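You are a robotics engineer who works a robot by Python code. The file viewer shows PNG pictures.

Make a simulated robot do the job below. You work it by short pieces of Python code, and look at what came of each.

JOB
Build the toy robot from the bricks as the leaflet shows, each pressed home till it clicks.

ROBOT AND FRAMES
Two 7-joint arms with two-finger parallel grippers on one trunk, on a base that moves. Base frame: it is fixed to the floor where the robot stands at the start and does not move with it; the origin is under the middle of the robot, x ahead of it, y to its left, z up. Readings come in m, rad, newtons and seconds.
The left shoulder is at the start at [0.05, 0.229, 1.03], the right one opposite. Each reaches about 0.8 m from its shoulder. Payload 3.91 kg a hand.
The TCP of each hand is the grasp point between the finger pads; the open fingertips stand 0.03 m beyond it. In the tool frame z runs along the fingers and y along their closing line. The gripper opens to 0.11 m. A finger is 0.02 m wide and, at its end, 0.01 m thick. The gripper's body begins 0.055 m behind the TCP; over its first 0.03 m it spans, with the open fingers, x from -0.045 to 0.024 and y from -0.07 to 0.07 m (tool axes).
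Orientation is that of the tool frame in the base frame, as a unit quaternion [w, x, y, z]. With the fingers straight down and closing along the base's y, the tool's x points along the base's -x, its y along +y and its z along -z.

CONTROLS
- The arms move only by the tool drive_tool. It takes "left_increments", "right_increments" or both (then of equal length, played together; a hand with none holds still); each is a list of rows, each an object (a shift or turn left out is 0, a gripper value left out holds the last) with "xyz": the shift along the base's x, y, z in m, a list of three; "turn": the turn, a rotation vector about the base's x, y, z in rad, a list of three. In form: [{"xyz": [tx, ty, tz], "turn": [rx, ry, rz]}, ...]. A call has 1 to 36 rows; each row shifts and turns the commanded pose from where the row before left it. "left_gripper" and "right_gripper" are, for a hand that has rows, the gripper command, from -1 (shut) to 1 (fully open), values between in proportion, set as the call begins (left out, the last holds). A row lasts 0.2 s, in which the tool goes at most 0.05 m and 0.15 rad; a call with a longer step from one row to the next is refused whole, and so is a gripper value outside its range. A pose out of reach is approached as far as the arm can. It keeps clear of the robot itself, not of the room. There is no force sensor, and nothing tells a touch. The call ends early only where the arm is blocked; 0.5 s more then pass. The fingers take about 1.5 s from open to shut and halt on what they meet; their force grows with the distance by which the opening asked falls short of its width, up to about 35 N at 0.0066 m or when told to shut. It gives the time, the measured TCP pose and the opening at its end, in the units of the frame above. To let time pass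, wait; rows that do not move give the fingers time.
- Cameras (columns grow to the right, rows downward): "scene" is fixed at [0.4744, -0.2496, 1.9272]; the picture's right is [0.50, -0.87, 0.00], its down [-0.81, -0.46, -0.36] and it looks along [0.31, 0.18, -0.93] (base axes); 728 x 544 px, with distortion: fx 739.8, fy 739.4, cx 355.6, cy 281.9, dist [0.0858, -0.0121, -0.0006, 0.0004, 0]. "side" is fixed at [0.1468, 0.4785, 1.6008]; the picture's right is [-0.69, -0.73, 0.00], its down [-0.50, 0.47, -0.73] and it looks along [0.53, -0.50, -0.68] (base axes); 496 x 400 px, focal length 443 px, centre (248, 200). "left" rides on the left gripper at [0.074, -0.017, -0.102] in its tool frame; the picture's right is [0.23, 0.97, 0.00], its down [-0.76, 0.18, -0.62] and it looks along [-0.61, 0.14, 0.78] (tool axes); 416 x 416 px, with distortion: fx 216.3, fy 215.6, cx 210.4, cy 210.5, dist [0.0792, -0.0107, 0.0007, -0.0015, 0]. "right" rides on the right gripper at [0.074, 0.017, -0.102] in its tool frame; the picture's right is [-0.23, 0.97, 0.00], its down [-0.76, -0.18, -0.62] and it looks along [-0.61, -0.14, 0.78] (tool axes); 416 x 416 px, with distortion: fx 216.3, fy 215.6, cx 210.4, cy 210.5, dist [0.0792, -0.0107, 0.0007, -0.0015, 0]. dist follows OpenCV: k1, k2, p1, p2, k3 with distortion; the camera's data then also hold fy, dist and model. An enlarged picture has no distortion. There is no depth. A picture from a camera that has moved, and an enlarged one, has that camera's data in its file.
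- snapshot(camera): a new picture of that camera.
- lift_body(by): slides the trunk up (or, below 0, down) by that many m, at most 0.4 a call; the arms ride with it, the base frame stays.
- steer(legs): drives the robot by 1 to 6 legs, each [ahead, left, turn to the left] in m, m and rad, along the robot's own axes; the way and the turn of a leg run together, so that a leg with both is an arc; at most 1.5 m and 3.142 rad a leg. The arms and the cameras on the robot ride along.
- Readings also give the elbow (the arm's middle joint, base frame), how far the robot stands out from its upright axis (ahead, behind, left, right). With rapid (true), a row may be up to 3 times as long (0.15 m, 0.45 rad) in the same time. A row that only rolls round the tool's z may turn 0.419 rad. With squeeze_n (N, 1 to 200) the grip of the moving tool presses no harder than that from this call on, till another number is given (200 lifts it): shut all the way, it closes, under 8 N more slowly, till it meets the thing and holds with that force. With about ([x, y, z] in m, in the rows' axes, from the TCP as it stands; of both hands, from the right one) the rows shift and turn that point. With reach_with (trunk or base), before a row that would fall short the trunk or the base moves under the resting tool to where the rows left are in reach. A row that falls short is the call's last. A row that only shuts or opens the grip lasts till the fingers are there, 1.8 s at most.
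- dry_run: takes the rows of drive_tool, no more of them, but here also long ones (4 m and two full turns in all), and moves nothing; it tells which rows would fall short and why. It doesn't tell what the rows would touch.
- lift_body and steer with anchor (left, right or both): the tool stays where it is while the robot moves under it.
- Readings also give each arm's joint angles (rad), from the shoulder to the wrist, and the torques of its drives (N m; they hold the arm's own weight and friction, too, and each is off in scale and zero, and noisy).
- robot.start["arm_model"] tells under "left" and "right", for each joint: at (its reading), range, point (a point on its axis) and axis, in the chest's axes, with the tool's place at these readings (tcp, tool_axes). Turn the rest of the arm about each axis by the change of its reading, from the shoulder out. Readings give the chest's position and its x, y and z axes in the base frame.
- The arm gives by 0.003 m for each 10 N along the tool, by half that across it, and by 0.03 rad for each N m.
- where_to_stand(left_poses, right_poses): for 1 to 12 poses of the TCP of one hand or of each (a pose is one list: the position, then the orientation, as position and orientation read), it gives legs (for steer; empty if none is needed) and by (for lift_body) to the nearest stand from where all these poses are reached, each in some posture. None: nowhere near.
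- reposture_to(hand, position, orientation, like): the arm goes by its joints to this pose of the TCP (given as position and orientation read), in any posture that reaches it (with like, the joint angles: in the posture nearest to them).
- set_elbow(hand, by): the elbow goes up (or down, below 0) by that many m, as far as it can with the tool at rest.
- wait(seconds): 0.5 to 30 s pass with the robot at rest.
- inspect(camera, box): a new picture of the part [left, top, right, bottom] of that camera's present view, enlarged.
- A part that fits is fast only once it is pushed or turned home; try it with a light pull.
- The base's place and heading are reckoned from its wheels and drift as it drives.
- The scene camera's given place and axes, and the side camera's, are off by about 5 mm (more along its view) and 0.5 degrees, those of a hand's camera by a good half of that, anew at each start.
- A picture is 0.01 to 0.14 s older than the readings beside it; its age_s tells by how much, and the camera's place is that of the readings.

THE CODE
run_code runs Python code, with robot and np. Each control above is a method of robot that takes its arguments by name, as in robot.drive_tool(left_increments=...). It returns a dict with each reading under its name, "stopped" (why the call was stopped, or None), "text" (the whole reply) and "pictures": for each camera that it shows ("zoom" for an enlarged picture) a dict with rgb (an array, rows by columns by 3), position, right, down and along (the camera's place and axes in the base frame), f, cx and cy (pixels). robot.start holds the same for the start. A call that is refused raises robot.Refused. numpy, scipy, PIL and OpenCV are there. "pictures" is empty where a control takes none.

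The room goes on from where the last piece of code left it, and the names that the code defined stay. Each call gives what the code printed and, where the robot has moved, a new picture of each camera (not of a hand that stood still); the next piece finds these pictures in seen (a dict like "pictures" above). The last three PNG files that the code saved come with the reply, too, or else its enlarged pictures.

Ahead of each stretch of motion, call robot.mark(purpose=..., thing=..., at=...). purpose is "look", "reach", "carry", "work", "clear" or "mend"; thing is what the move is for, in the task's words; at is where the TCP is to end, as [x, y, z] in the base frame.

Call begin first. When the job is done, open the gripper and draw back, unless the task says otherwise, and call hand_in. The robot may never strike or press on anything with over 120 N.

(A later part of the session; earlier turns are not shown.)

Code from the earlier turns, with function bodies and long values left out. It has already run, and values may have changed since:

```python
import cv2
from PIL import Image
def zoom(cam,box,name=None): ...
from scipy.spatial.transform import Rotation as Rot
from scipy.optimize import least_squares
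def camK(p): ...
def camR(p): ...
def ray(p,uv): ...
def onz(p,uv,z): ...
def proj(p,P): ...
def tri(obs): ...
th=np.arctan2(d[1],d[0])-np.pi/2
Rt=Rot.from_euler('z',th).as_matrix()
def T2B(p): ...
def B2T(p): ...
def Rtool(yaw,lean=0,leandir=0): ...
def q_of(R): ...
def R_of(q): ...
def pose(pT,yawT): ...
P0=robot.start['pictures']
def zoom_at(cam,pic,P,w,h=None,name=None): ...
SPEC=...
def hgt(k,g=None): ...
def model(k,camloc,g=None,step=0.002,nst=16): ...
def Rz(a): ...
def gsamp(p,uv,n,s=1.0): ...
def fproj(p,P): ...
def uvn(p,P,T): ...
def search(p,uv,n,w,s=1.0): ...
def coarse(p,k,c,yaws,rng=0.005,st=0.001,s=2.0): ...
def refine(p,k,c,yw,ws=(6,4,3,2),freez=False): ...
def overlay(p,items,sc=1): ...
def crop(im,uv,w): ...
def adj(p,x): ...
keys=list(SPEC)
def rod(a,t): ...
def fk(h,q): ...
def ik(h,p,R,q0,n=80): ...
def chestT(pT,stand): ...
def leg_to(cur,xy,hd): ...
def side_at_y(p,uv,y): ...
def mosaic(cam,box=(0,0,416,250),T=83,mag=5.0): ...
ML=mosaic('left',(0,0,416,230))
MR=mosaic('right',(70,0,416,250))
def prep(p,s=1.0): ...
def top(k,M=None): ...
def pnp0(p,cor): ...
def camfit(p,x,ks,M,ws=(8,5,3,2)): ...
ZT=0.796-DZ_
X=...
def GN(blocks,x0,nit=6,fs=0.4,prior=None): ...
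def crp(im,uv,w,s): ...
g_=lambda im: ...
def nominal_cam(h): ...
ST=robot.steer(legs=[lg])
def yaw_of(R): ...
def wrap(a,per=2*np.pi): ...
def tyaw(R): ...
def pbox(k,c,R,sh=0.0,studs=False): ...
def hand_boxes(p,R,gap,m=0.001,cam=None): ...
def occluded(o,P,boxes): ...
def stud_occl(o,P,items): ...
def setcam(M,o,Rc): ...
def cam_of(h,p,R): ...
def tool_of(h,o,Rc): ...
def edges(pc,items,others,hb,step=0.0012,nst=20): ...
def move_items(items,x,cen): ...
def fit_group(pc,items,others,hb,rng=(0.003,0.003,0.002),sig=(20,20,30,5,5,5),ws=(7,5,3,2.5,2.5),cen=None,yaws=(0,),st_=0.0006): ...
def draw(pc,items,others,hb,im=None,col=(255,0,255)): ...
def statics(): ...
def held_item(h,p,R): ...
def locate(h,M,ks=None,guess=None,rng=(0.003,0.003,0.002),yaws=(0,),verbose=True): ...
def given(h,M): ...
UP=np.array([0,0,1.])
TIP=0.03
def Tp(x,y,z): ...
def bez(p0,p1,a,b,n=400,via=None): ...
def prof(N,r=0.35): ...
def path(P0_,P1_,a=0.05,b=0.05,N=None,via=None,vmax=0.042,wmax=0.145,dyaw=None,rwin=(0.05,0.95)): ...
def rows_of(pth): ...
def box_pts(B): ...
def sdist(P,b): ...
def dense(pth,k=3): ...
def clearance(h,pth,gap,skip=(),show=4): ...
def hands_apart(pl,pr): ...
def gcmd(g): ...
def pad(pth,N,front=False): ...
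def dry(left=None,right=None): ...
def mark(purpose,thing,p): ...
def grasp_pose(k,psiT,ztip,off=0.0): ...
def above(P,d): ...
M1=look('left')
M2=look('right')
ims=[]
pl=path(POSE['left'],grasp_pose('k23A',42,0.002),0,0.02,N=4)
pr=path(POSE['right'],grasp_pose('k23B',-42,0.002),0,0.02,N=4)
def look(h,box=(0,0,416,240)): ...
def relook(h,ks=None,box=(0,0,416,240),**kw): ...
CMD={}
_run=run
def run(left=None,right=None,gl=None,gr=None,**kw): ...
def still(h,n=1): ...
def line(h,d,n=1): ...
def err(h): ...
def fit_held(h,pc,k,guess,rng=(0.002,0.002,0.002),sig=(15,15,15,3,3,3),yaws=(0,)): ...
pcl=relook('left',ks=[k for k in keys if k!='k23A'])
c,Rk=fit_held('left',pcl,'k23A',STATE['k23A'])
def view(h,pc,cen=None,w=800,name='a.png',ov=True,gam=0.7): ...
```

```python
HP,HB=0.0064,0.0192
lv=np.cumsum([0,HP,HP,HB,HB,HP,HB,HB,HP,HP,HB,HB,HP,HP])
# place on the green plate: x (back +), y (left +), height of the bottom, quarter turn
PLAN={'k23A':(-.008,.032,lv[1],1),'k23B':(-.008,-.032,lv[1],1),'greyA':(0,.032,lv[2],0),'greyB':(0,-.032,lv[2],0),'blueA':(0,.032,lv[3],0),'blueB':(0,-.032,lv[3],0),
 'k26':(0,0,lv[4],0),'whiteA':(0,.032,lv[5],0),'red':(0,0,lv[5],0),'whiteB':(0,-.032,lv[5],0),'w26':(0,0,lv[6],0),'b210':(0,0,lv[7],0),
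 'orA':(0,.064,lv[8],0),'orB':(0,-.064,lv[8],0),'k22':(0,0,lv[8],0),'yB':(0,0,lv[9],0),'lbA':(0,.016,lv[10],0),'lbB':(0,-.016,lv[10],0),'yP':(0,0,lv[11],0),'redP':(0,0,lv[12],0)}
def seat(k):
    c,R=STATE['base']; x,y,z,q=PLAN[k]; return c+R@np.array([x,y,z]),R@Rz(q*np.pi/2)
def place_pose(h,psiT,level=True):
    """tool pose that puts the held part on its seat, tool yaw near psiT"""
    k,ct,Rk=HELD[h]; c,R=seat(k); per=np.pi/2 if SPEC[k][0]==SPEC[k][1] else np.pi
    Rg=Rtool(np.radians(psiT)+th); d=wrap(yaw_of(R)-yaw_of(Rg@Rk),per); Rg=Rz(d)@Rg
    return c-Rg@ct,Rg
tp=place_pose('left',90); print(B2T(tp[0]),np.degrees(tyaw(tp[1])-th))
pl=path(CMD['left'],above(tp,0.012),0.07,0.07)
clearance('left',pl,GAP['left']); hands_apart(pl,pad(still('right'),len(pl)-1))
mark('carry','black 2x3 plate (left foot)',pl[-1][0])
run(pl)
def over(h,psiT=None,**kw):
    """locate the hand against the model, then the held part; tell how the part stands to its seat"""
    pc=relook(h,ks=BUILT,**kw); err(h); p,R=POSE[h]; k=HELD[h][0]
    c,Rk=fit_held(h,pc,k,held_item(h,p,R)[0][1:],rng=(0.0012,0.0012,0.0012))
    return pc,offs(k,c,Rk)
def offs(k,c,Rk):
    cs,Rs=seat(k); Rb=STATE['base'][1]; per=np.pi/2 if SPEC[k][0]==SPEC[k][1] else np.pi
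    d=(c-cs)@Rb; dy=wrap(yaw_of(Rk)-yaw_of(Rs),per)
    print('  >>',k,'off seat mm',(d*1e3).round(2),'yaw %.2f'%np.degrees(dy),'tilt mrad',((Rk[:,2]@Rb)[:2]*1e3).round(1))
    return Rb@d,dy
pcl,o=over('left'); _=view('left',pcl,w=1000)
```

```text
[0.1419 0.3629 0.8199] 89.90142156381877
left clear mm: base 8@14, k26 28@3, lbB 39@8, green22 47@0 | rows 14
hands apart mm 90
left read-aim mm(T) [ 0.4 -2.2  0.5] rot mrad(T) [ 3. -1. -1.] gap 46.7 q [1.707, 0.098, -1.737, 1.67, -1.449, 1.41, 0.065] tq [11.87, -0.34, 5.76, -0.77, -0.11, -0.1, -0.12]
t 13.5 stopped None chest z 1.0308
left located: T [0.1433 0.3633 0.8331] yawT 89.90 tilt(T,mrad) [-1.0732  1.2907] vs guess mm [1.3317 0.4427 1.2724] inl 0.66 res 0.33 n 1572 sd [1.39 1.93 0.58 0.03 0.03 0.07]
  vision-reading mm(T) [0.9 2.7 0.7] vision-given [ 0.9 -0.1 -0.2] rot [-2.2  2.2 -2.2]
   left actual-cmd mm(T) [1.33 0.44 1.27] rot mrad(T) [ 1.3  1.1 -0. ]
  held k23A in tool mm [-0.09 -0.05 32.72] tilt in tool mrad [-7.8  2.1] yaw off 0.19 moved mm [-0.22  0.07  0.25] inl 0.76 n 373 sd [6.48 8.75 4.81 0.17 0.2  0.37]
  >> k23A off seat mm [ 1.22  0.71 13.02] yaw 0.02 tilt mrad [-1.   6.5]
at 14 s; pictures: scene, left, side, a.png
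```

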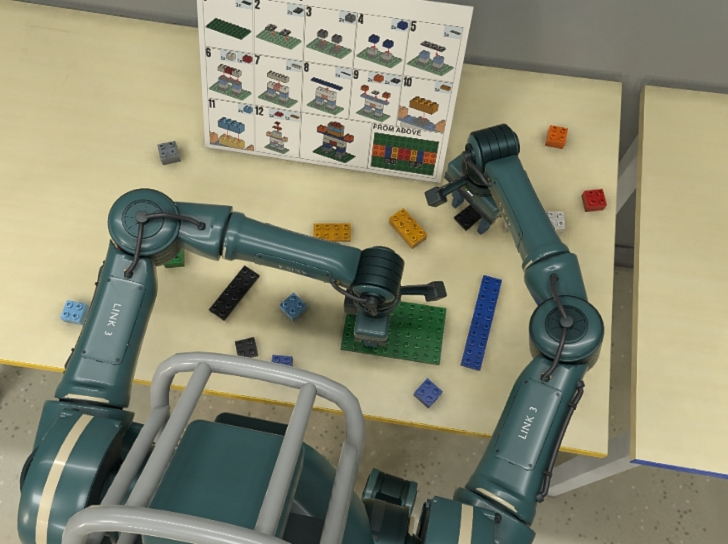

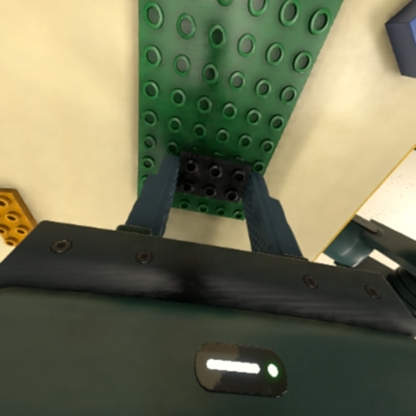

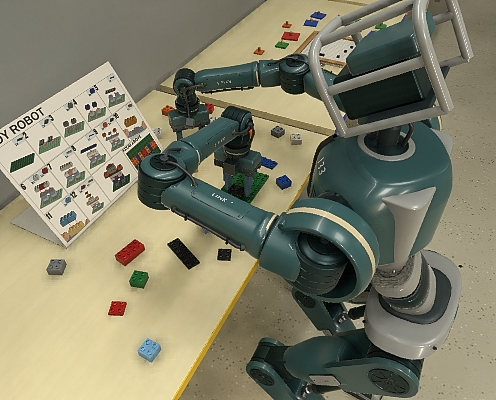

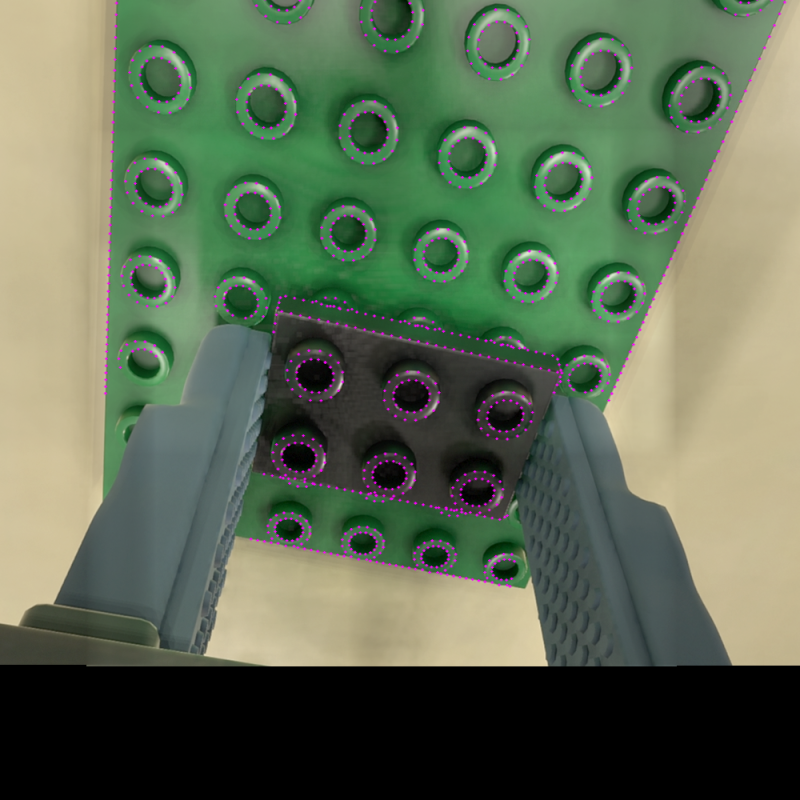

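```python
def toward(h,o,z,n=3,gain=1.0,gy=1.0):
    d,dy=o; p,R=CMD[h]; tgt=(p+np.array([-gain*d[0],-gain*d[1],z-d[2]]),Rz(-gy*dy)@R)
    return path(CMD[h],tgt,0,min(0.004,abs(z-d[2])*0.5),N=n,rwin=(0,0.8))
pl=toward('left',o,0.0052,gain=0.85)
mark('carry','black 2x3 plate (left foot)',pl[-1][0]); run(pl)
pcl,o=over('left'); _=view('left',pcl,w=640)
```

```text
left read-aim mm(T) [-0.8 -1.  -1.6] rot mrad(T) [ 3. -1. -3.] gap 46.7 q [1.693, 0.093, -1.749, 1.674, -1.466, 1.396, 0.072] tq [12.25, 0.24, 5.01, -1.27, -0.15, -0.04, -0.11]
t 14.5 stopped None chest z 1.0308
left located: T [0.1409 0.3631 0.8241] yawT 89.80 tilt(T,mrad) [-0.4582  0.9546] vs guess mm [0.0354 0.7862 0.0475] inl 0.67 res 0.35 n 1610 sd [1.28 1.74 0.53 0.03 0.03 0.06]
  vision-reading mm(T) [0.8 1.8 1.6] vision-given [0.6 0.8 0.6] rot [-2.1  0.9 -1. ]
   left actual-cmd mm(T) [0.04 0.79 0.05] rot mrad(T) [ 1.   0.5 -1.4]
  held k23A in tool mm [-0.09 -0.06 32.7 ] tilt in tool mrad [-7.2  3.4] yaw off 0.18 moved mm [-0.   -0.02 -0.02] inl 0.73 n 373 sd [6.43 8.57 4.72 0.17 0.2  0.37]
  >> k23A off seat mm [-1.08  0.44  4.  ] yaw -0.06 tilt mrad [-2.9  6.2]
at 14 s; pictures: scene, left, side, a.png
```

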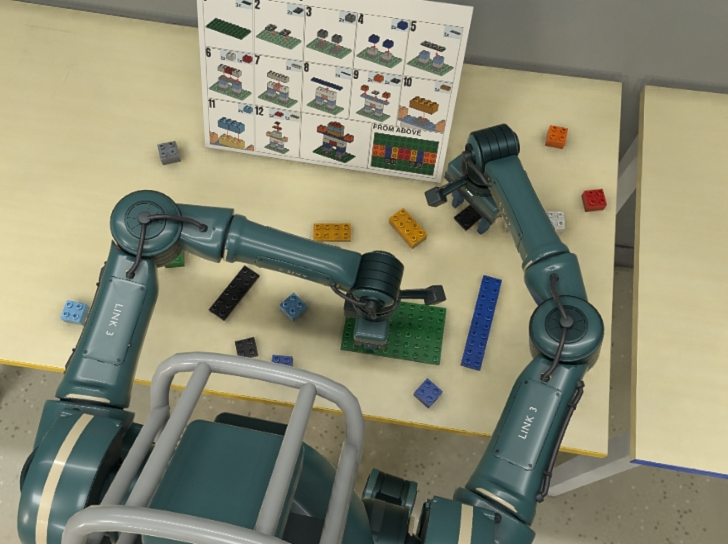

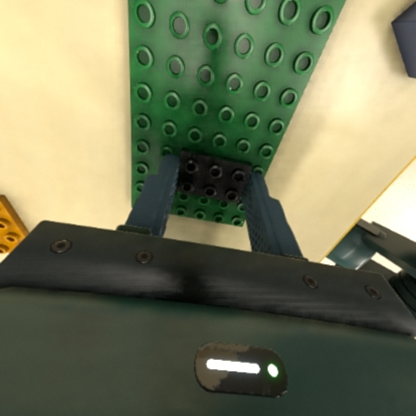

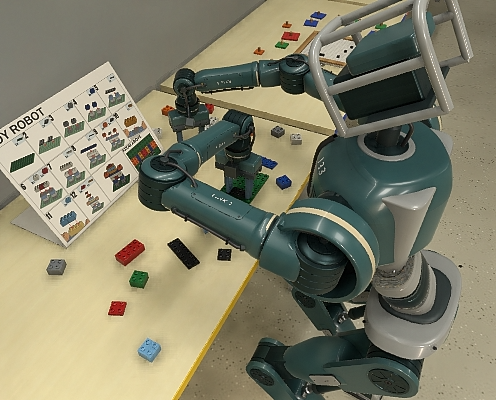

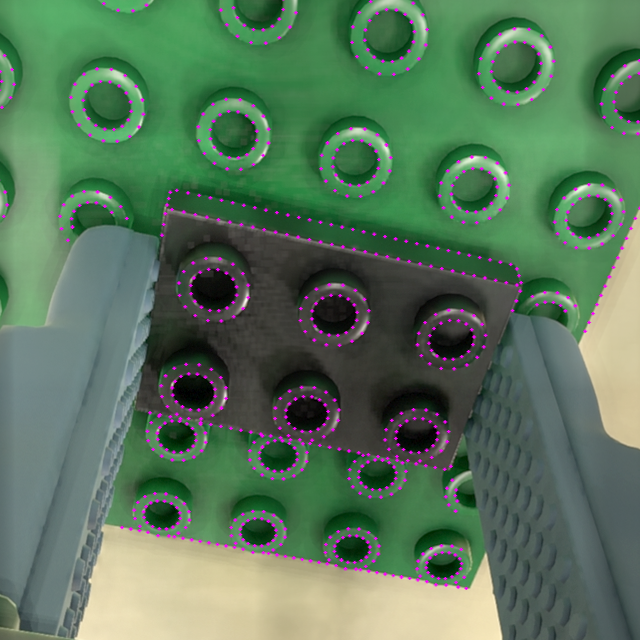

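```python
def steps(h,ds,dyaw=0):
    p,R=CMD[h]; out=[(p,R)]
    for i,d in enumerate(ds): p=p+np.array(d); out.append((p,Rz(dyaw)@R))
    return out
d=o[0]
pl=steps('left',[(-d[0]*0.9,-d[1]*0.9,0),(0,0,-0.0012),(0,0,-0.0012),(0,0,-0.0008)])
mark('work','black 2x3 plate (left foot)',pl[-1][0]); run(pl)
pcl,o=over('left'); _=view('left',pcl,w=640)
```

```text
left read-aim mm(T) [-0.9 -0.9  0.7] rot mrad(T) [ 3. -1. -3.] gap 46.7 q [1.691, 0.091, -1.751, 1.667, -1.468, 1.396, 0.068] tq [10.03, -0.98, 3.36, -0.73, -0.25, -0.31, -0.02]
t 15.4 stopped None chest z 1.0309
left located: T [0.1419 0.3628 0.8232] yawT 89.83 tilt(T,mrad) [0.1909 0.609 ] vs guess mm [0.077  0.9305 2.3462] inl 0.66 res 0.33 n 1606 sd [1.25 1.75 0.54 0.03 0.03 0.06]
  vision-reading mm(T) [1.  1.9 1.6] vision-given [-0.2  2.3  0.1] rot [-2.3  2.1 -2.5]
   left actual-cmd mm(T) [0.08 0.93 2.35] rot mrad(T) [ 0.6 -0.2 -0.9]
  held k23A in tool mm [-0.09 -0.07 32.68] tilt in tool mrad [-6.   3.8] yaw off 0.19 moved mm [ 0.   -0.01 -0.02] inl 0.75 n 373 sd [6.72 8.59 4.74 0.17 0.2  0.37]
  >> k23A off seat mm [-0.04  0.18  3.12] yaw -0.05 tilt mrad [-4.   5.4]
at 15 s; pictures: scene, side, a.png
```

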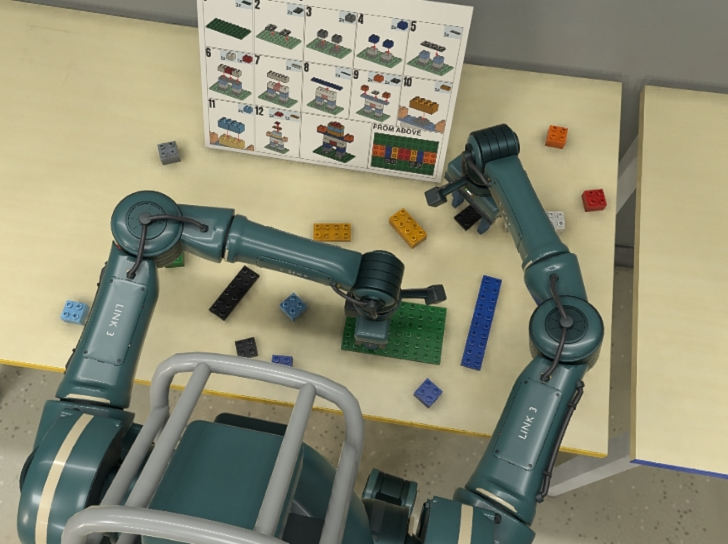

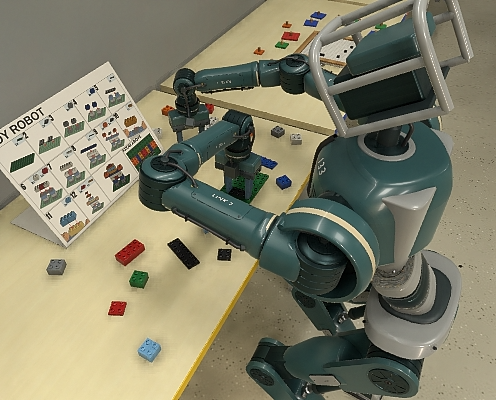

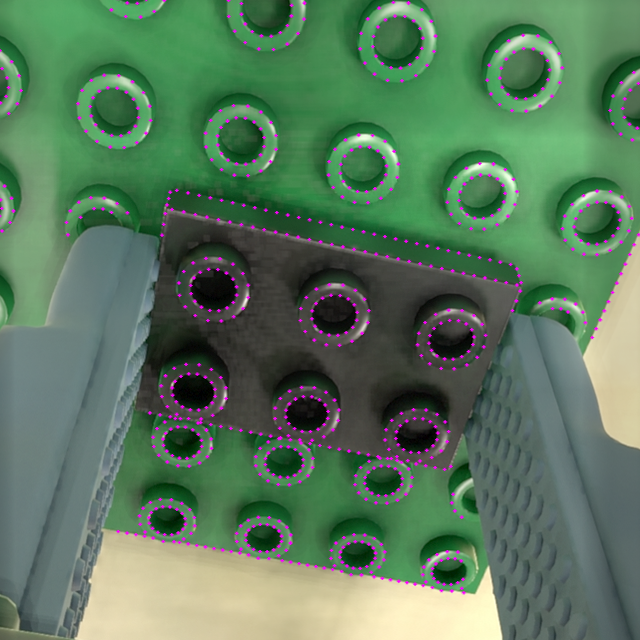

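```python
def quick(h):
    """hand against the model and the held part against its seat, from the middle of the picture"""
    return over(h,box=(95,20,325,235),rng=(0.0024,0.0024,0.004))
def push(h,dz,n=2,keep=True):
    last=POSE[h]; pth=line(h,-UP*dz,n); run(**{h:pth})
    if keep: POSE[h]=(last[0]-UP*0.001,last[1])
mark('work','black 2x3 plate (left foot)',seat('k23A')[0]+UP*0.0327); push('left',0.003)
pcl,o=quick('left'); _=view('left',pcl,w=640)
```

```text
left read-aim mm(T) [-1.  -0.9  3.4] rot mrad(T) [ 2. -3. -3.] gap 46.7 q [1.689, 0.091, -1.751, 1.667, -1.47, 1.395, 0.068] tq [7.9, -0.98, 2.15, -1.1, -0.37, -0.54, -0.01]
t 16.1 stopped None chest z 1.0287
left located: T [0.1419 0.3628 0.8229] yawT 89.82 tilt(T,mrad) [1.0959 0.2881] vs guess mm [-0.0157  0.0033  0.6986] inl 0.68 res 0.35 n 1482 sd [1.43 1.82 0.6  0.03 0.03 0.07]
  vision-reading mm(T) [1.  1.8 1.6] vision-given [-0.2  2.3  0.2] rot [-2.5  2.2 -2.3]
   left actual-cmd mm(T) [0.06 0.93 5.04] rot mrad(T) [ 0.3 -1.1 -1. ]
  held k23A in tool mm [-0.06 -0.12 32.61] tilt in tool mrad [-6.5  5.3] yaw off 0.27 moved mm [ 0.03 -0.05 -0.07] inl 0.76 n 373 sd [6.43 8.71 4.87 0.17 0.2  0.36]
  >> k23A off seat mm [0.02 0.13 2.89] yaw -0.14 tilt mrad [-6.4  6.2]
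at 16 s; pictures: scene, side, a.png
```

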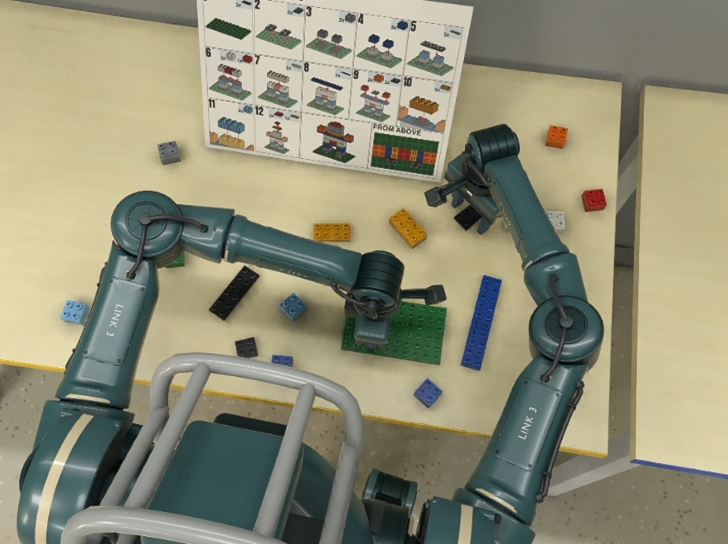

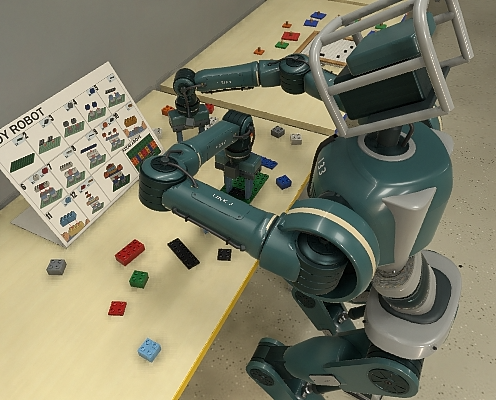

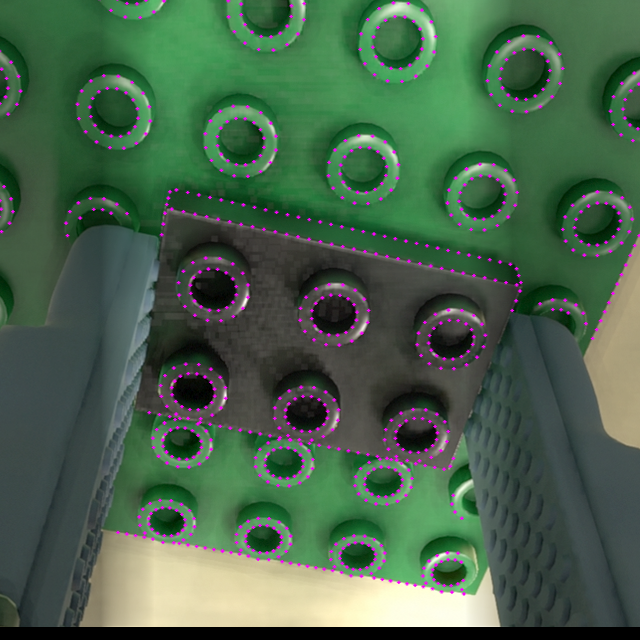

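```python
push('left',0.003)
pcl,o=quick('left'); _=view('left',pcl,w=640)
```

```text
left read-aim mm(T) [-1.  -0.9  6.2] rot mrad(T) [ 2. -3. -3.] gap 46.7 q [1.689, 0.089, -1.751, 1.667, -1.471, 1.395, 0.068] tq [6.68, -1.34, 0.89, -0.9, -0.45, -0.78, 0.01]
t 16.7 stopped None chest z 1.0287
left located: T [0.1419 0.3628 0.8227] yawT 89.82 tilt(T,mrad) [1.6876 0.0946] vs guess mm [-0.0133 -0.004   0.7808] inl 0.68 res 0.34 n 1480 sd [1.42 1.8  0.59 0.03 0.03 0.07]
  vision-reading mm(T) [1.  1.8 1.6] vision-given [-0.2  2.4  0.2] rot [-2.8  2.1 -2.3]
   left actual-cmd mm(T) [0.05 0.93 7.83] rot mrad(T) [ 0.1 -1.7 -1. ]
  held k23A in tool mm [-0.04 -0.12 32.58] tilt in tool mrad [-6.6  5.7] yaw off 0.26 moved mm [ 0.01 -0.   -0.03] inl 0.75 n 373 sd [6.51 8.93 4.94 0.17 0.2  0.37]
  >> k23A off seat mm [0.03 0.11 2.7 ] yaw -0.13 tilt mrad [-7.4  6.5]
at 17 s; pictures: scene, side, a.png
```

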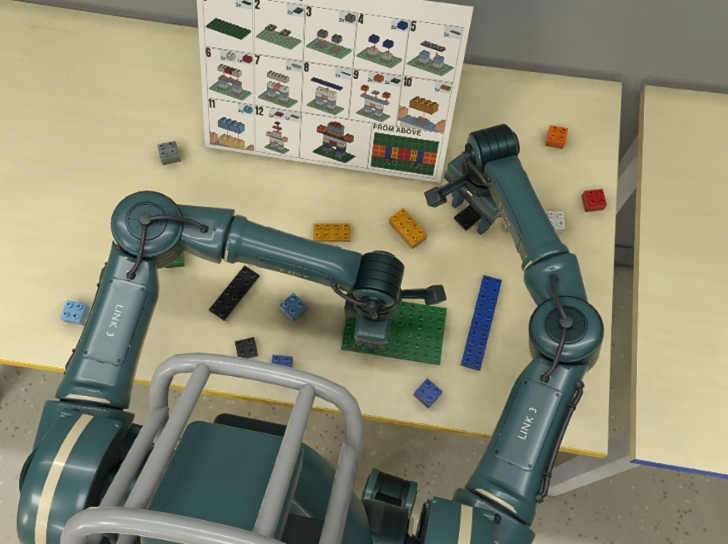

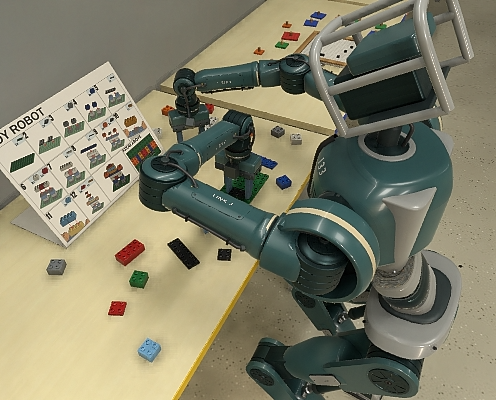

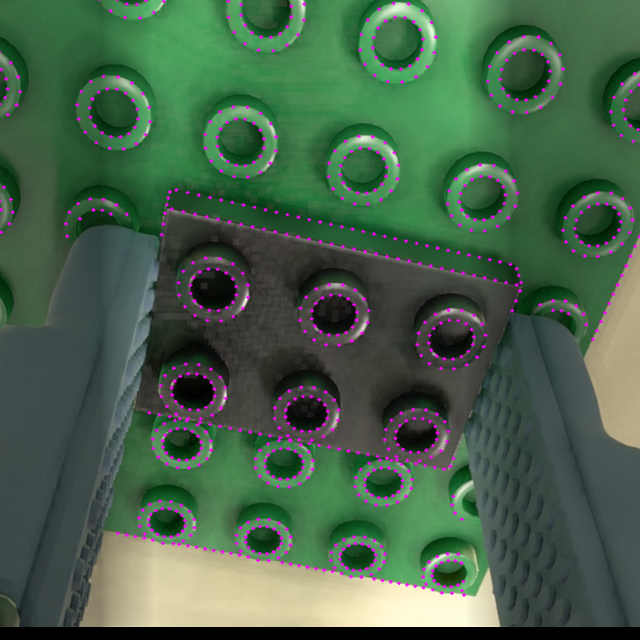

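```python
def finger_fit(h,pics):
    Rc,tc=HE[h]; x=np.array([0,0,0,0.8,-0.3])
    def pts(x,gap):
        P=[];T=[]
        for s in (1,-1):
            y=s*(gap/2+x[3]*1e-3); w=0.01+x[4]*1e-3
            for a in np.linspace(-0.8,0.8,24): P.append((a*w,y,0.03));T.append((1,0,0))
            for a in np.linspace(0.0008,0.003,8): P.append((w,y+s*a,0.03));T.append((0,1,0))
            for a in np.linspace(0.0006,0.003,6): P.append((-w,y,0.03-a));T.append((0,0,1))
        return np.array(P),np.array(T,float)
    for w in (8,5,3,3):
        D=[]
        for M,gap in pics:
            prep(M); pc=setcam(M,tc+x[:3]*1e-3,Rc); P,T=pts(x,gap); uv,n=uvn(pc,P,T); q,st=search(pc,uv,n,w); D.append((M,gap,q,n,np.clip(st/0.06,0,1)))
        f=lambda x:np.concatenate([wt*np.sum((fproj(setcam(M,tc+x[:3]*1e-3,Rc),pts(x,gap)[0])-q)*n,1) for M,gap,q,n,wt in D])
        r=least_squares(f,x,loss='cauchy',f_scale=max(.5,w/4)); x=r.x
    print(h,x,np.median(np.abs(r.fun)),np.sqrt(np.diag(np.linalg.inv(r.jac.T@r.jac)))*0.5); return x
finger_fit('left',[(ML,0.1101),(M1,0.070)]); finger_fit('right',[(MR,0.1099),(M2,0.0536)])
a=zoom('left',[135,125,205,195]); b=zoom('left',[225,145,295,215])
Image.fromarray(g_(np.hstack([cv2.resize(z['rgb'],(750,750),interpolation=cv2.INTER_CUBIC) for z in (a,b)]))).save('a.png')
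```

```text
left [ 0.0574  0.081  -0.487   0.8295 -0.3213] 0.12623067833682444 [0.065  0.015  0.111  0.0402 0.0216]
right [-0.044   0.0735 -0.1732  0.8224 -0.2785] 0.07045882095448565 [0.0482 0.0105 0.0776 0.0276 0.023 ]
at 17 s; pictures: a.png
```

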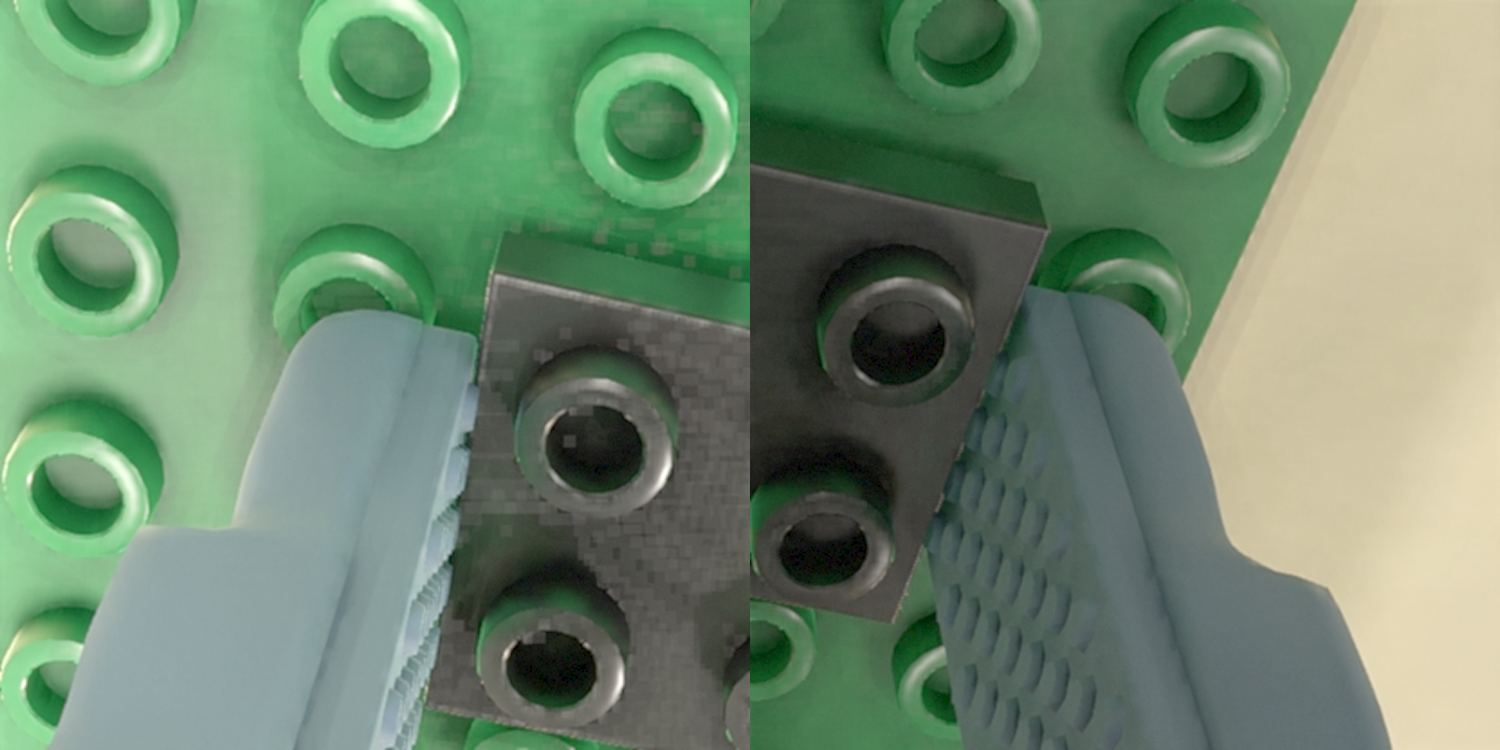

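```python
for h,d in (('left',(0.06,0.08,-0.49)),('right',(-0.04,0.07,-0.17))):
    HE[h]=(HE[h][0],HE[h][1]+np.array(d)*1e-3)
mark('work','black 2x3 plate (left foot)',seat('k23A')[0]+UP*0.046)
run(line('left',UP*0.0072,2))
pl=steps('left',[(0,0,0),(0,0,0.004),(0,0,0.006),(0,0,0.002)]); run(pl,gl=0.056)
STATE['k23A']=(seat('k23A')[0]+UP*0.002,seat('k23A')[1]); HELD['left']=None
def check(h,k,pc=None,rng=(0.001,0.001,0.003),**kw):
    """where part k sits against its seat, the hand being off it"""
    if pc is None: pc=relook(h,ks=[j for j in BUILT if j!=k],**kw); err(h)
    p,R=POSE[h]; others=[(j,*STATE[j]) for j in statics() if j!=k]
    r=fit_group(pc,[(k,*STATE[k])],others,hand_boxes(p,R,GAP[h],0.0007),rng=rng,sig=(25,25,15,2,2,4),cen=STATE[k][0],st_=0.0004)
    _,c,Rk=r['items'][0]; print('  inl %.2f n %d'%(r['inl'],r['n']),'sd',r['sd'].round(2),'tips over part bottom mm %.2f'%((p[2]-TIP-c[2])*1e3)); offs(k,c,Rk); STATE[k]=(c,Rk)
    return pc
pcl=check('left','k23A'); _=view('left',pcl,w=640)
```

```text
left read-aim mm(T) [ 0.2 -0.9 -0.4] rot mrad(T) [ 2. -3. -3.] gap 46.7 q [1.691, 0.091, -1.751, 1.669, -1.47, 1.395, 0.07] tq [12.79, 0.6, 4.93, -0.35, 0.02, -0.06, -0.02]
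t 17.3 stopped None chest z 1.0283
left read-aim mm(T) [-0.7 -1.5 -1.3] rot mrad(T) [ 2. -3. -3.] gap 56.0 q [1.709, 0.094, -1.733, 1.672, -1.452, 1.412, 0.07] tq [12.89, -0.41, 5.41, -1.07, -0.05, 0.09, -0.12]
t 18.7 stopped None chest z 1.0286
left located: T [0.1436 0.3622 0.8337] yawT 88.89 tilt(T,mrad) [ 1.3508 -0.3082] vs guess mm [ 1.6925  0.3036 -0.3682] inl 0.69 res 0.34 n 1728 sd [1.33 1.88 0.54 0.03 0.03 0.07]
  vision-reading mm(T) [2.4 1.9 0.9] vision-given [ 2.9  1.6 -0.5] rot [-1.5  1.1 14.3]
   left actual-cmd mm(T) [ 1.69  0.3  -0.37] rot mrad(T) [ -0.3  -1.4 -17.3]
  inl 0.72 n 418 sd [7.03 8.1  4.1  0.14 0.18 0.35] tips over part bottom mm 13.59
  >> k23A off seat mm [0.2  0.03 2.69] yaw -0.29 tilt mrad [-13.7   7.4]
at 19 s; pictures: scene, left, side, a.png
```

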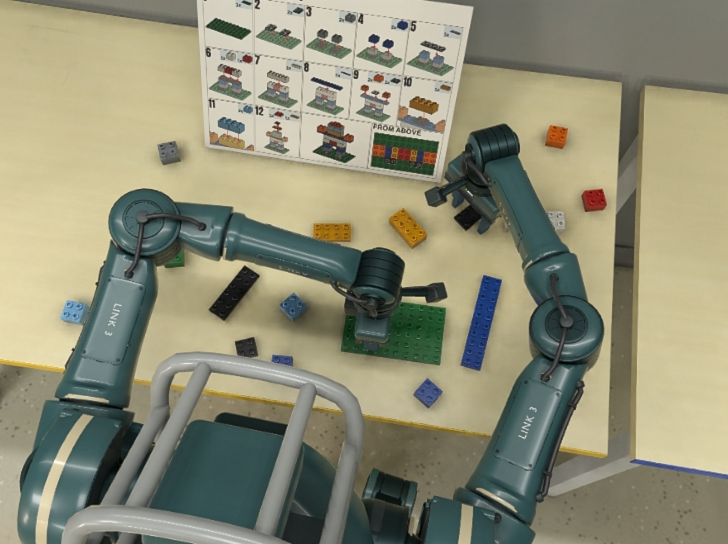

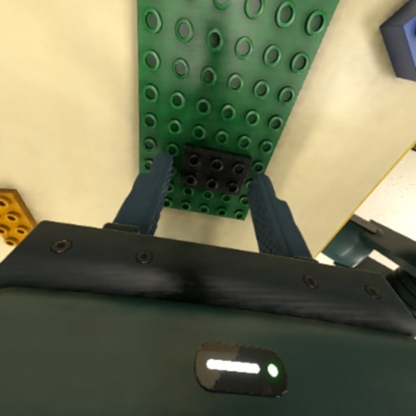

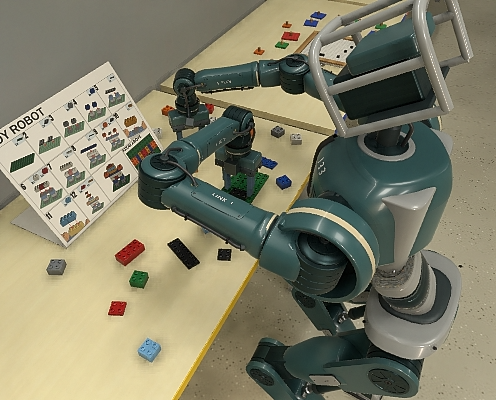

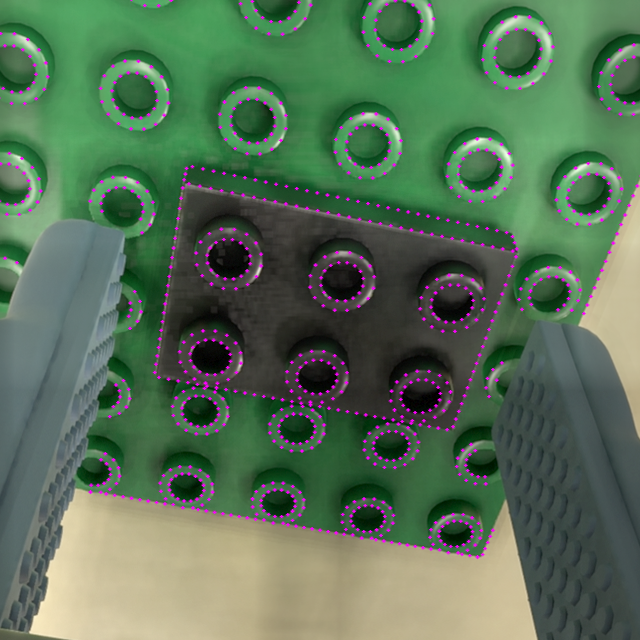

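```python
def arm_boxes():
    B=[]; c0=np.array(ST['chest position']); Rc=np.array(ST['chest axes']).T
    for h in ('left','right'):
        _,_,pts,_=fk(h,ST[h+'_joint angles']); pts=pts@Rc.T+c0
        for a,b in ((pts[1],pts[3]),(pts[3],pts[5])):
            u=(b-a)/np.linalg.norm(b-a); v=np.cross(u,UP); v/=np.linalg.norm(v)
            B.append(((a+b)/2,np.array([u,v,np.cross(u,v)]).T,np.array([np.linalg.norm(b-a)/2+0.05,0.052,0.05])))
        B+=hand_boxes(*CMD[h],GAP[h],0.003,h)
    B.append((c0+Rc@np.array([0.03,0,0.3]),Rc,np.array([0.15,0.125,0.12])))
    return B
def scene_pic(cen,w=122,cam='scene'):
    z=zoom_at(cam,P0[cam],cen,w); prep(z,1.0); prep(z,2.5); return adj(z,X[cam])
def track(show=None,extra=()):
    """place of the model on the table, from the scene camera"""
    ks=BUILT+list(extra); ztop=max(PLAN[k][2] for k in BUILT[1:]) if len(BUILT)>1 else 0
    pc=scene_pic(STATE['base'][0]+UP*ztop/2,122 if ztop<0.03 else 146); hb=arm_boxes(); items=[(k,*STATE[k]) for k in ks]
    r=fit_group(pc,items,[],hb,rng=(0.004,0.004,0.0001),sig=(.01,.01,60,10,10,.01),ws=(4,3,2,2),cen=STATE['base'][0],yaws=np.arange(-4,5)*0.01)
    if r is None: print('model hidden'); return None
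    print('model moved mm(T)',(r['x'][3:5]@Rt[:2,:2]*1e3).round(2),'deg %.2f'%np.degrees(r['x'][2]),'inl %.2f n %d'%(r['inl'],r['n']),'sd',r['sd'][2:5].round(2))
    if show: Image.fromarray(draw(pc,r['items'],[],hb)).save(show)
    if r['inl']>0.45 and r['n']>200:
        for k,c,R in r['items']: STATE[k]=(c,R)
    return r
r=track('b.png',extra=['k23A']); print(B2T(STATE['base'][0]),np.degrees(yaw_of(STATE['base'][1])-th))
d=STATE['k23A'][0]-CMD['left'][0]-np.r_[Rt[:2,:2]@[0.0,0.0008],0]; print(d*1e3)
pl=steps('left',[(d[0]/2,d[1]/2,0),(d[0]/2,d[1]/2,0),(0,0,-0.002),(0,0,-0.003),(0,0,-0.003),(0,0,-0.001)],dyaw=np.radians(0.9))
mark('work','black 2x3 plate (left foot)',seat('k23A')[0]+UP*0.040); run(pl,gl=0.024)
POSE['left']=(POSE['left'][0]+UP*0.004,POSE['left'][1])
pcl=check('left','k23A',box=(95,20,325,235)); _=view('left',pcl,w=640)
```

```text
model moved mm(T) [-1.18 -0.05] deg 0.98 inl 0.82 n 650 sd [2.36 0.15 0.07]
[0.1487 0.3307 0.781 ] 0.6645521954836814
[ -1.2224  -0.5617 -43.9622]
left read-aim mm(T) [-1.3 -1.2  5. ] rot mrad(T) [-1. -6. -1.] gap 23.7 q [1.702, 0.093, -1.737, 1.674, -1.459, 1.405, 0.091] tq [7.64, -0.69, 2.25, -0.85, -0.35, -0.44, -0.03]
t 20.1 stopped None chest z 1.0289
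left located: T [0.1408 0.3619 0.8304] yawT 90.83 tilt(T,mrad) [ 2.8748 -1.6183] vs guess mm [0.3213 0.1122 1.3594] inl 0.67 res 0.33 n 1550 sd [1.38 1.92 0.56 0.03 0.03 0.07]
  vision-reading mm(T) [1.6 1.3 0.3] vision-given [ 0.8  1.4 -0.4] rot [-0.6  0.5 -1.2]
   left actual-cmd mm(T) [0.32 0.11 5.36] rot mrad(T) [-1.6 -2.9  0.9]
  inl 0.71 n 212 sd [10.35 15.2   7.19  0.25  0.26  0.54] tips over part bottom mm 10.10
  >> k23A off seat mm [ 0.25 -0.12  2.91] yaw -0.29 tilt mrad [-13.9   8. ]
at 20 s; pictures: scene, left, side, b.png, a.png
```

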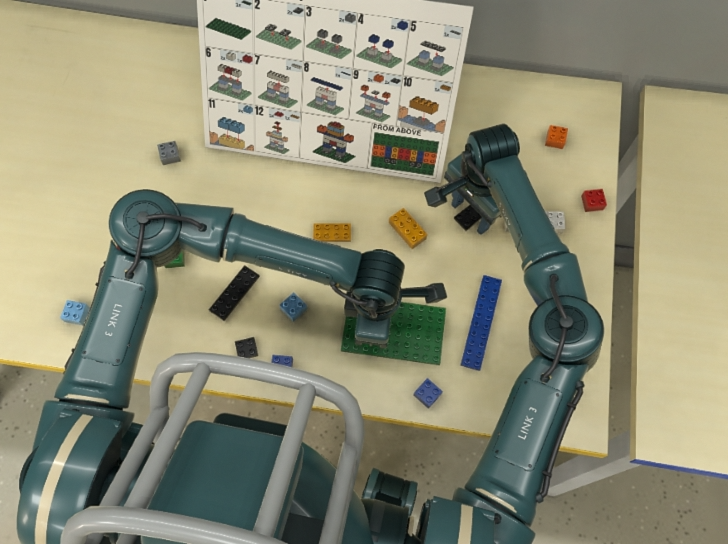

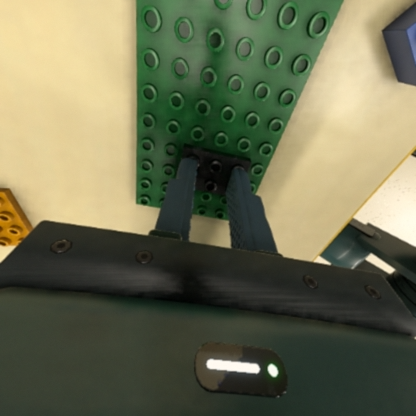

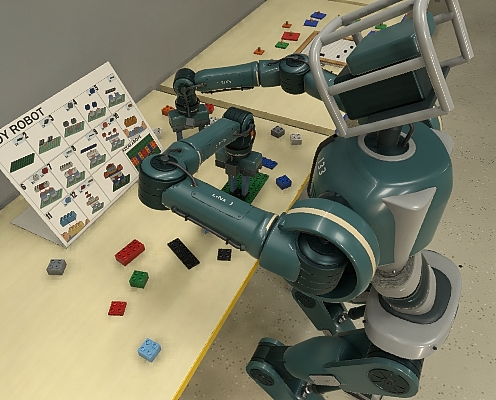

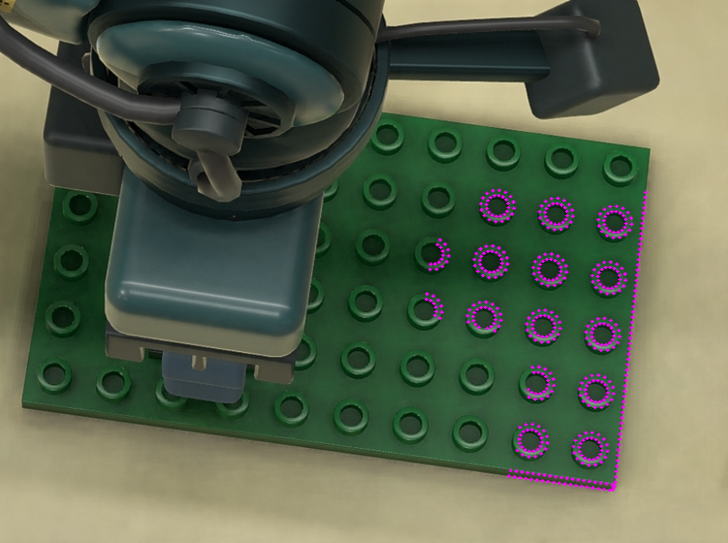

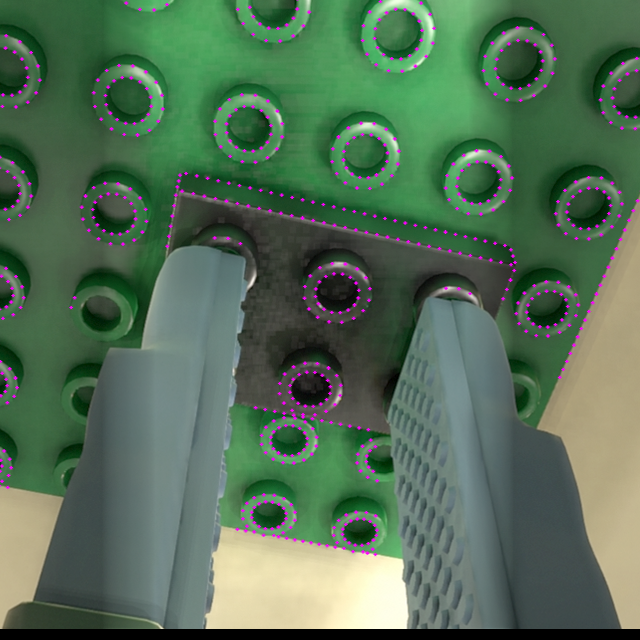

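```python
push('left',0.0045)
pcl=check('left','k23A',box=(95,20,325,235),rng=(0.001,0.001,0.004)); _=view('left',pcl,w=640)
```

```text
left read-aim mm(T) [-0.4 -2.2  6.5] rot mrad(T) [ 2. -6. -1.] gap 23.7 q [1.698, 0.091, -1.742, 1.672, -1.463, 1.403, 0.091] tq [7.36, -1.54, 1.65, -1.13, -0.34, -0.5, -0.1]
t 20.8 stopped None chest z 1.0287
left located: T [0.1408 0.3618 0.8279] yawT 90.83 tilt(T,mrad) [3.9906 0.3047] vs guess mm [-0.0475 -0.1122 -1.4831] inl 0.68 res 0.33 n 1547 sd [1.37 1.9  0.55 0.03 0.03 0.07]
  vision-reading mm(T) [0.7 2.2 0.8] vision-given [0.8 1.3 0.3] rot [-1.   1.7 -1. ]
   left actual-cmd mm(T) [0.27 0.   7.38] rot mrad(T) [ 0.3 -4.   1. ]
  inl 0.73 n 212 sd [10.5  15.5   7.17  0.23  0.25  0.53] tips over part bottom mm 9.59
  >> k23A off seat mm [ 0.24 -0.44  0.93] yaw -0.23 tilt mrad [-14.2  10.5]
at 21 s; pictures: scene, side, a.png
```

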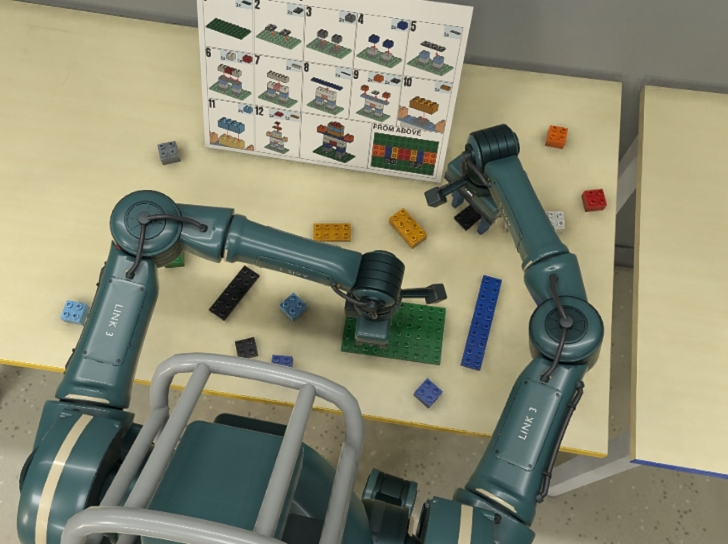

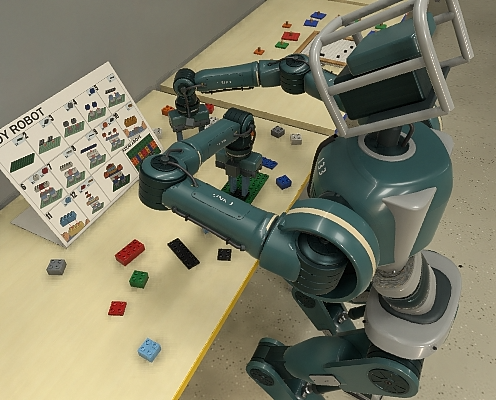

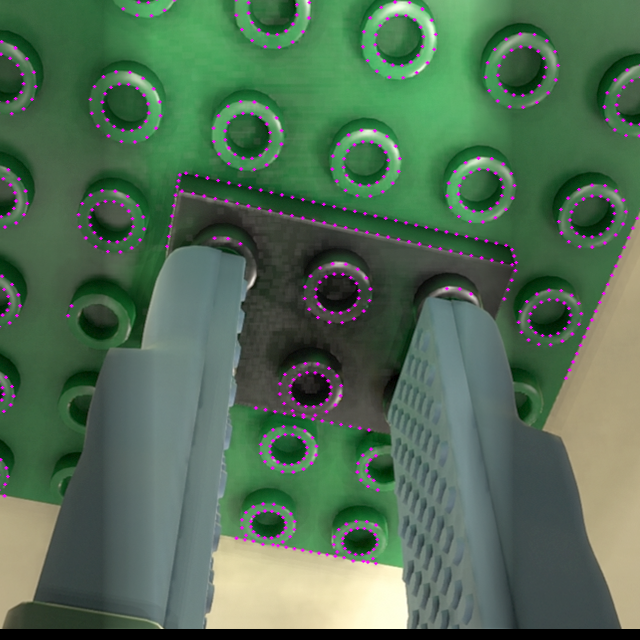

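```python
push('left',0.004)
pcl=check('left','k23A',box=(95,20,325,235),rng=(0.001,0.001,0.003)); _=view('left',pcl,w=640)
```

```text
left read-aim mm(T) [-0.4 -2.1 10.4] rot mrad(T) [-1. -6. -1.] gap 23.7 q [1.696, 0.091, -1.742, 1.672, -1.464, 1.403, 0.089] tq [4.13, -0.87, -0.74, -0.6, -0.35, -0.89, -0.04]
t 21.4 stopped None chest z 1.0294
left located: T [0.1408 0.3619 0.8278] yawT 90.82 tilt(T,mrad) [ 4.7566 -1.1711] vs guess mm [-0.0185  0.0711  0.9108] inl 0.69 res 0.33 n 1546 sd [1.32 1.87 0.54 0.03 0.03 0.07]
  vision-reading mm(T) [0.6 2.2 0.8] vision-given [0.7 1.3 0.3] rot [-0.5  1.5 -0.8]
   left actual-cmd mm(T) [ 0.26  0.07 11.29] rot mrad(T) [-1.2 -4.8  0.8]
  inl 0.68 n 212 sd [10.67 15.87  7.4   0.23  0.27  0.53] tips over part bottom mm 9.64
  >> k23A off seat mm [ 0.26 -0.41  0.8 ] yaw -0.22 tilt mrad [-12.5  12.4]
at 21 s; pictures: scene, side, a.png
```

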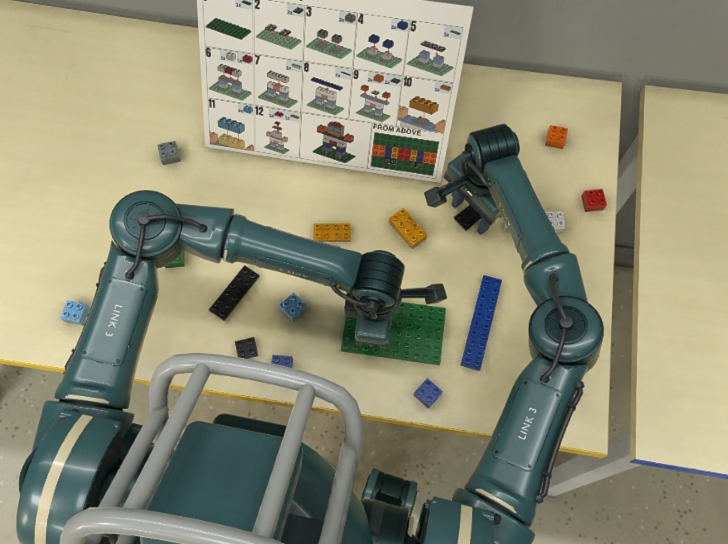

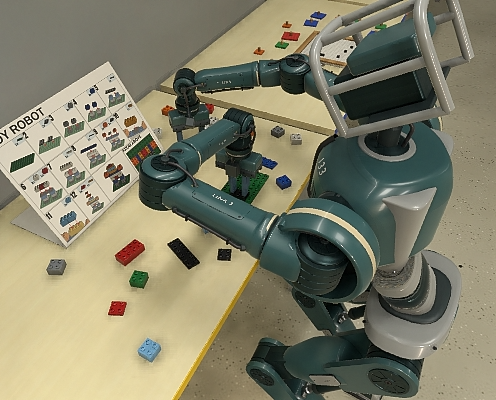

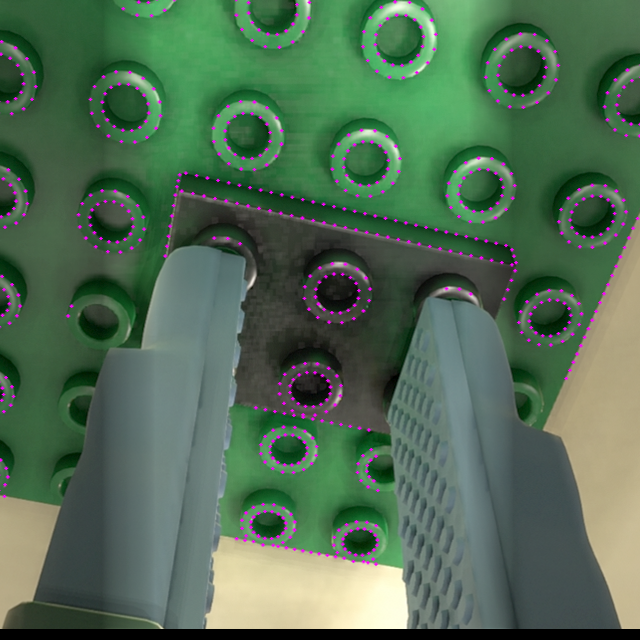

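```python
STATE['k23A']=seat('k23A'); BUILT.append('k23A')
def path(P0_,P1_,a=0.05,b=0.05,N=None,via=None,vmax=0.044,wmax=0.147,dyaw=None,rwin=None,up=0.0,down=0.0):
    """straight up by up, a rounded arc, straight down by down; the turn is done on the arc"""
    p0,R0=P0_; p1,R1=P1_; C=bez(p0+UP*up,p1+UP*down,a,b,via=via); C=np.vstack([p0,C,p1])
    L=np.r_[0,np.cumsum(np.linalg.norm(np.diff(C,axis=0),axis=1)+1e-12)]
    if dyaw is None: dyaw=wrap(tyaw(R1)-tyaw(R0))
    rest=Rot.from_matrix(R1@(Rz(dyaw)@R0).T).as_rotvec()
    if rwin is None:
        ss=prof(200); tt=np.linspace(0,1,201)
        rwin=(np.interp((up+0.002*(up>0))/L[-1],ss,tt),np.interp(1-(down+0.002*(down>0))/L[-1],ss,tt))
    for n in ([N] if N else range(3,60)):
        s=prof(n); P=np.array([np.interp(s*L[-1],L,C[:,i]) for i in range(3)]).T
        tt=np.clip((np.arange(n+1)/n-rwin[0])/(rwin[1]-rwin[0]),0,1); u=np.interp(tt,np.linspace(0,1,201),prof(200,0.15))
        if np.linalg.norm(np.diff(P,axis=0),axis=1).max()<=vmax and np.abs(np.diff(u)*dyaw).max()<=wmax: break
    return [(P[i],Rot.from_rotvec(rest*u[i]).as_matrix()@Rz(dyaw*u[i])@R0) for i in range(n+1)]
POSE['right']=CMD['right']
pcr=relook('right'); err('right'); print('part in tool',(STATE['k23B'][0]-POSE['right'][0])@POSE['right'][1]*1e3)
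gp=grasp_pose('greyA',114,0.007)
pl=path(CMD['left'],above(gp,0.035),0.05,0.06,up=0.02)
clearance('left',pl[2:],0.024); clearance('left',[above(gp,0.035),gp],0.054,skip=['greyA']); dry(pl+[gp])
view('right',pcr,w=500);
```

```text
right located: T [0.3687 0.2296 0.8143] yawT -41.80 tilt(T,mrad) [ 9.0475 -3.9854] vs guess mm [-1.0957  0.4294  0.0947] inl 0.76 res 0.28 n 512 sd [1.36 2.02 1.06 0.07 0.06 0.14]
  vision-reading mm(T) [0.9 0.8 1.7] vision-given [ 0.9  2.8 -0.2] rot [ 0.2 -2.1 -1.9]
   right actual-cmd mm(T) [-1.1   0.43  0.09] rot mrad(T) [-4.5 -5.8 -0.2]
part in tool [-1.0597  0.5624 33.2752]
left clear mm: k23A 6@0, base 13@0, leaf 19@16, greyA 19@16 | rows 16
left clear mm: leaf 2@1, leaffoot 43@1, red24 85@1, redP 120@1 | rows 1
every row is in reach
at 21 s; pictures: scene, side, a.png
```

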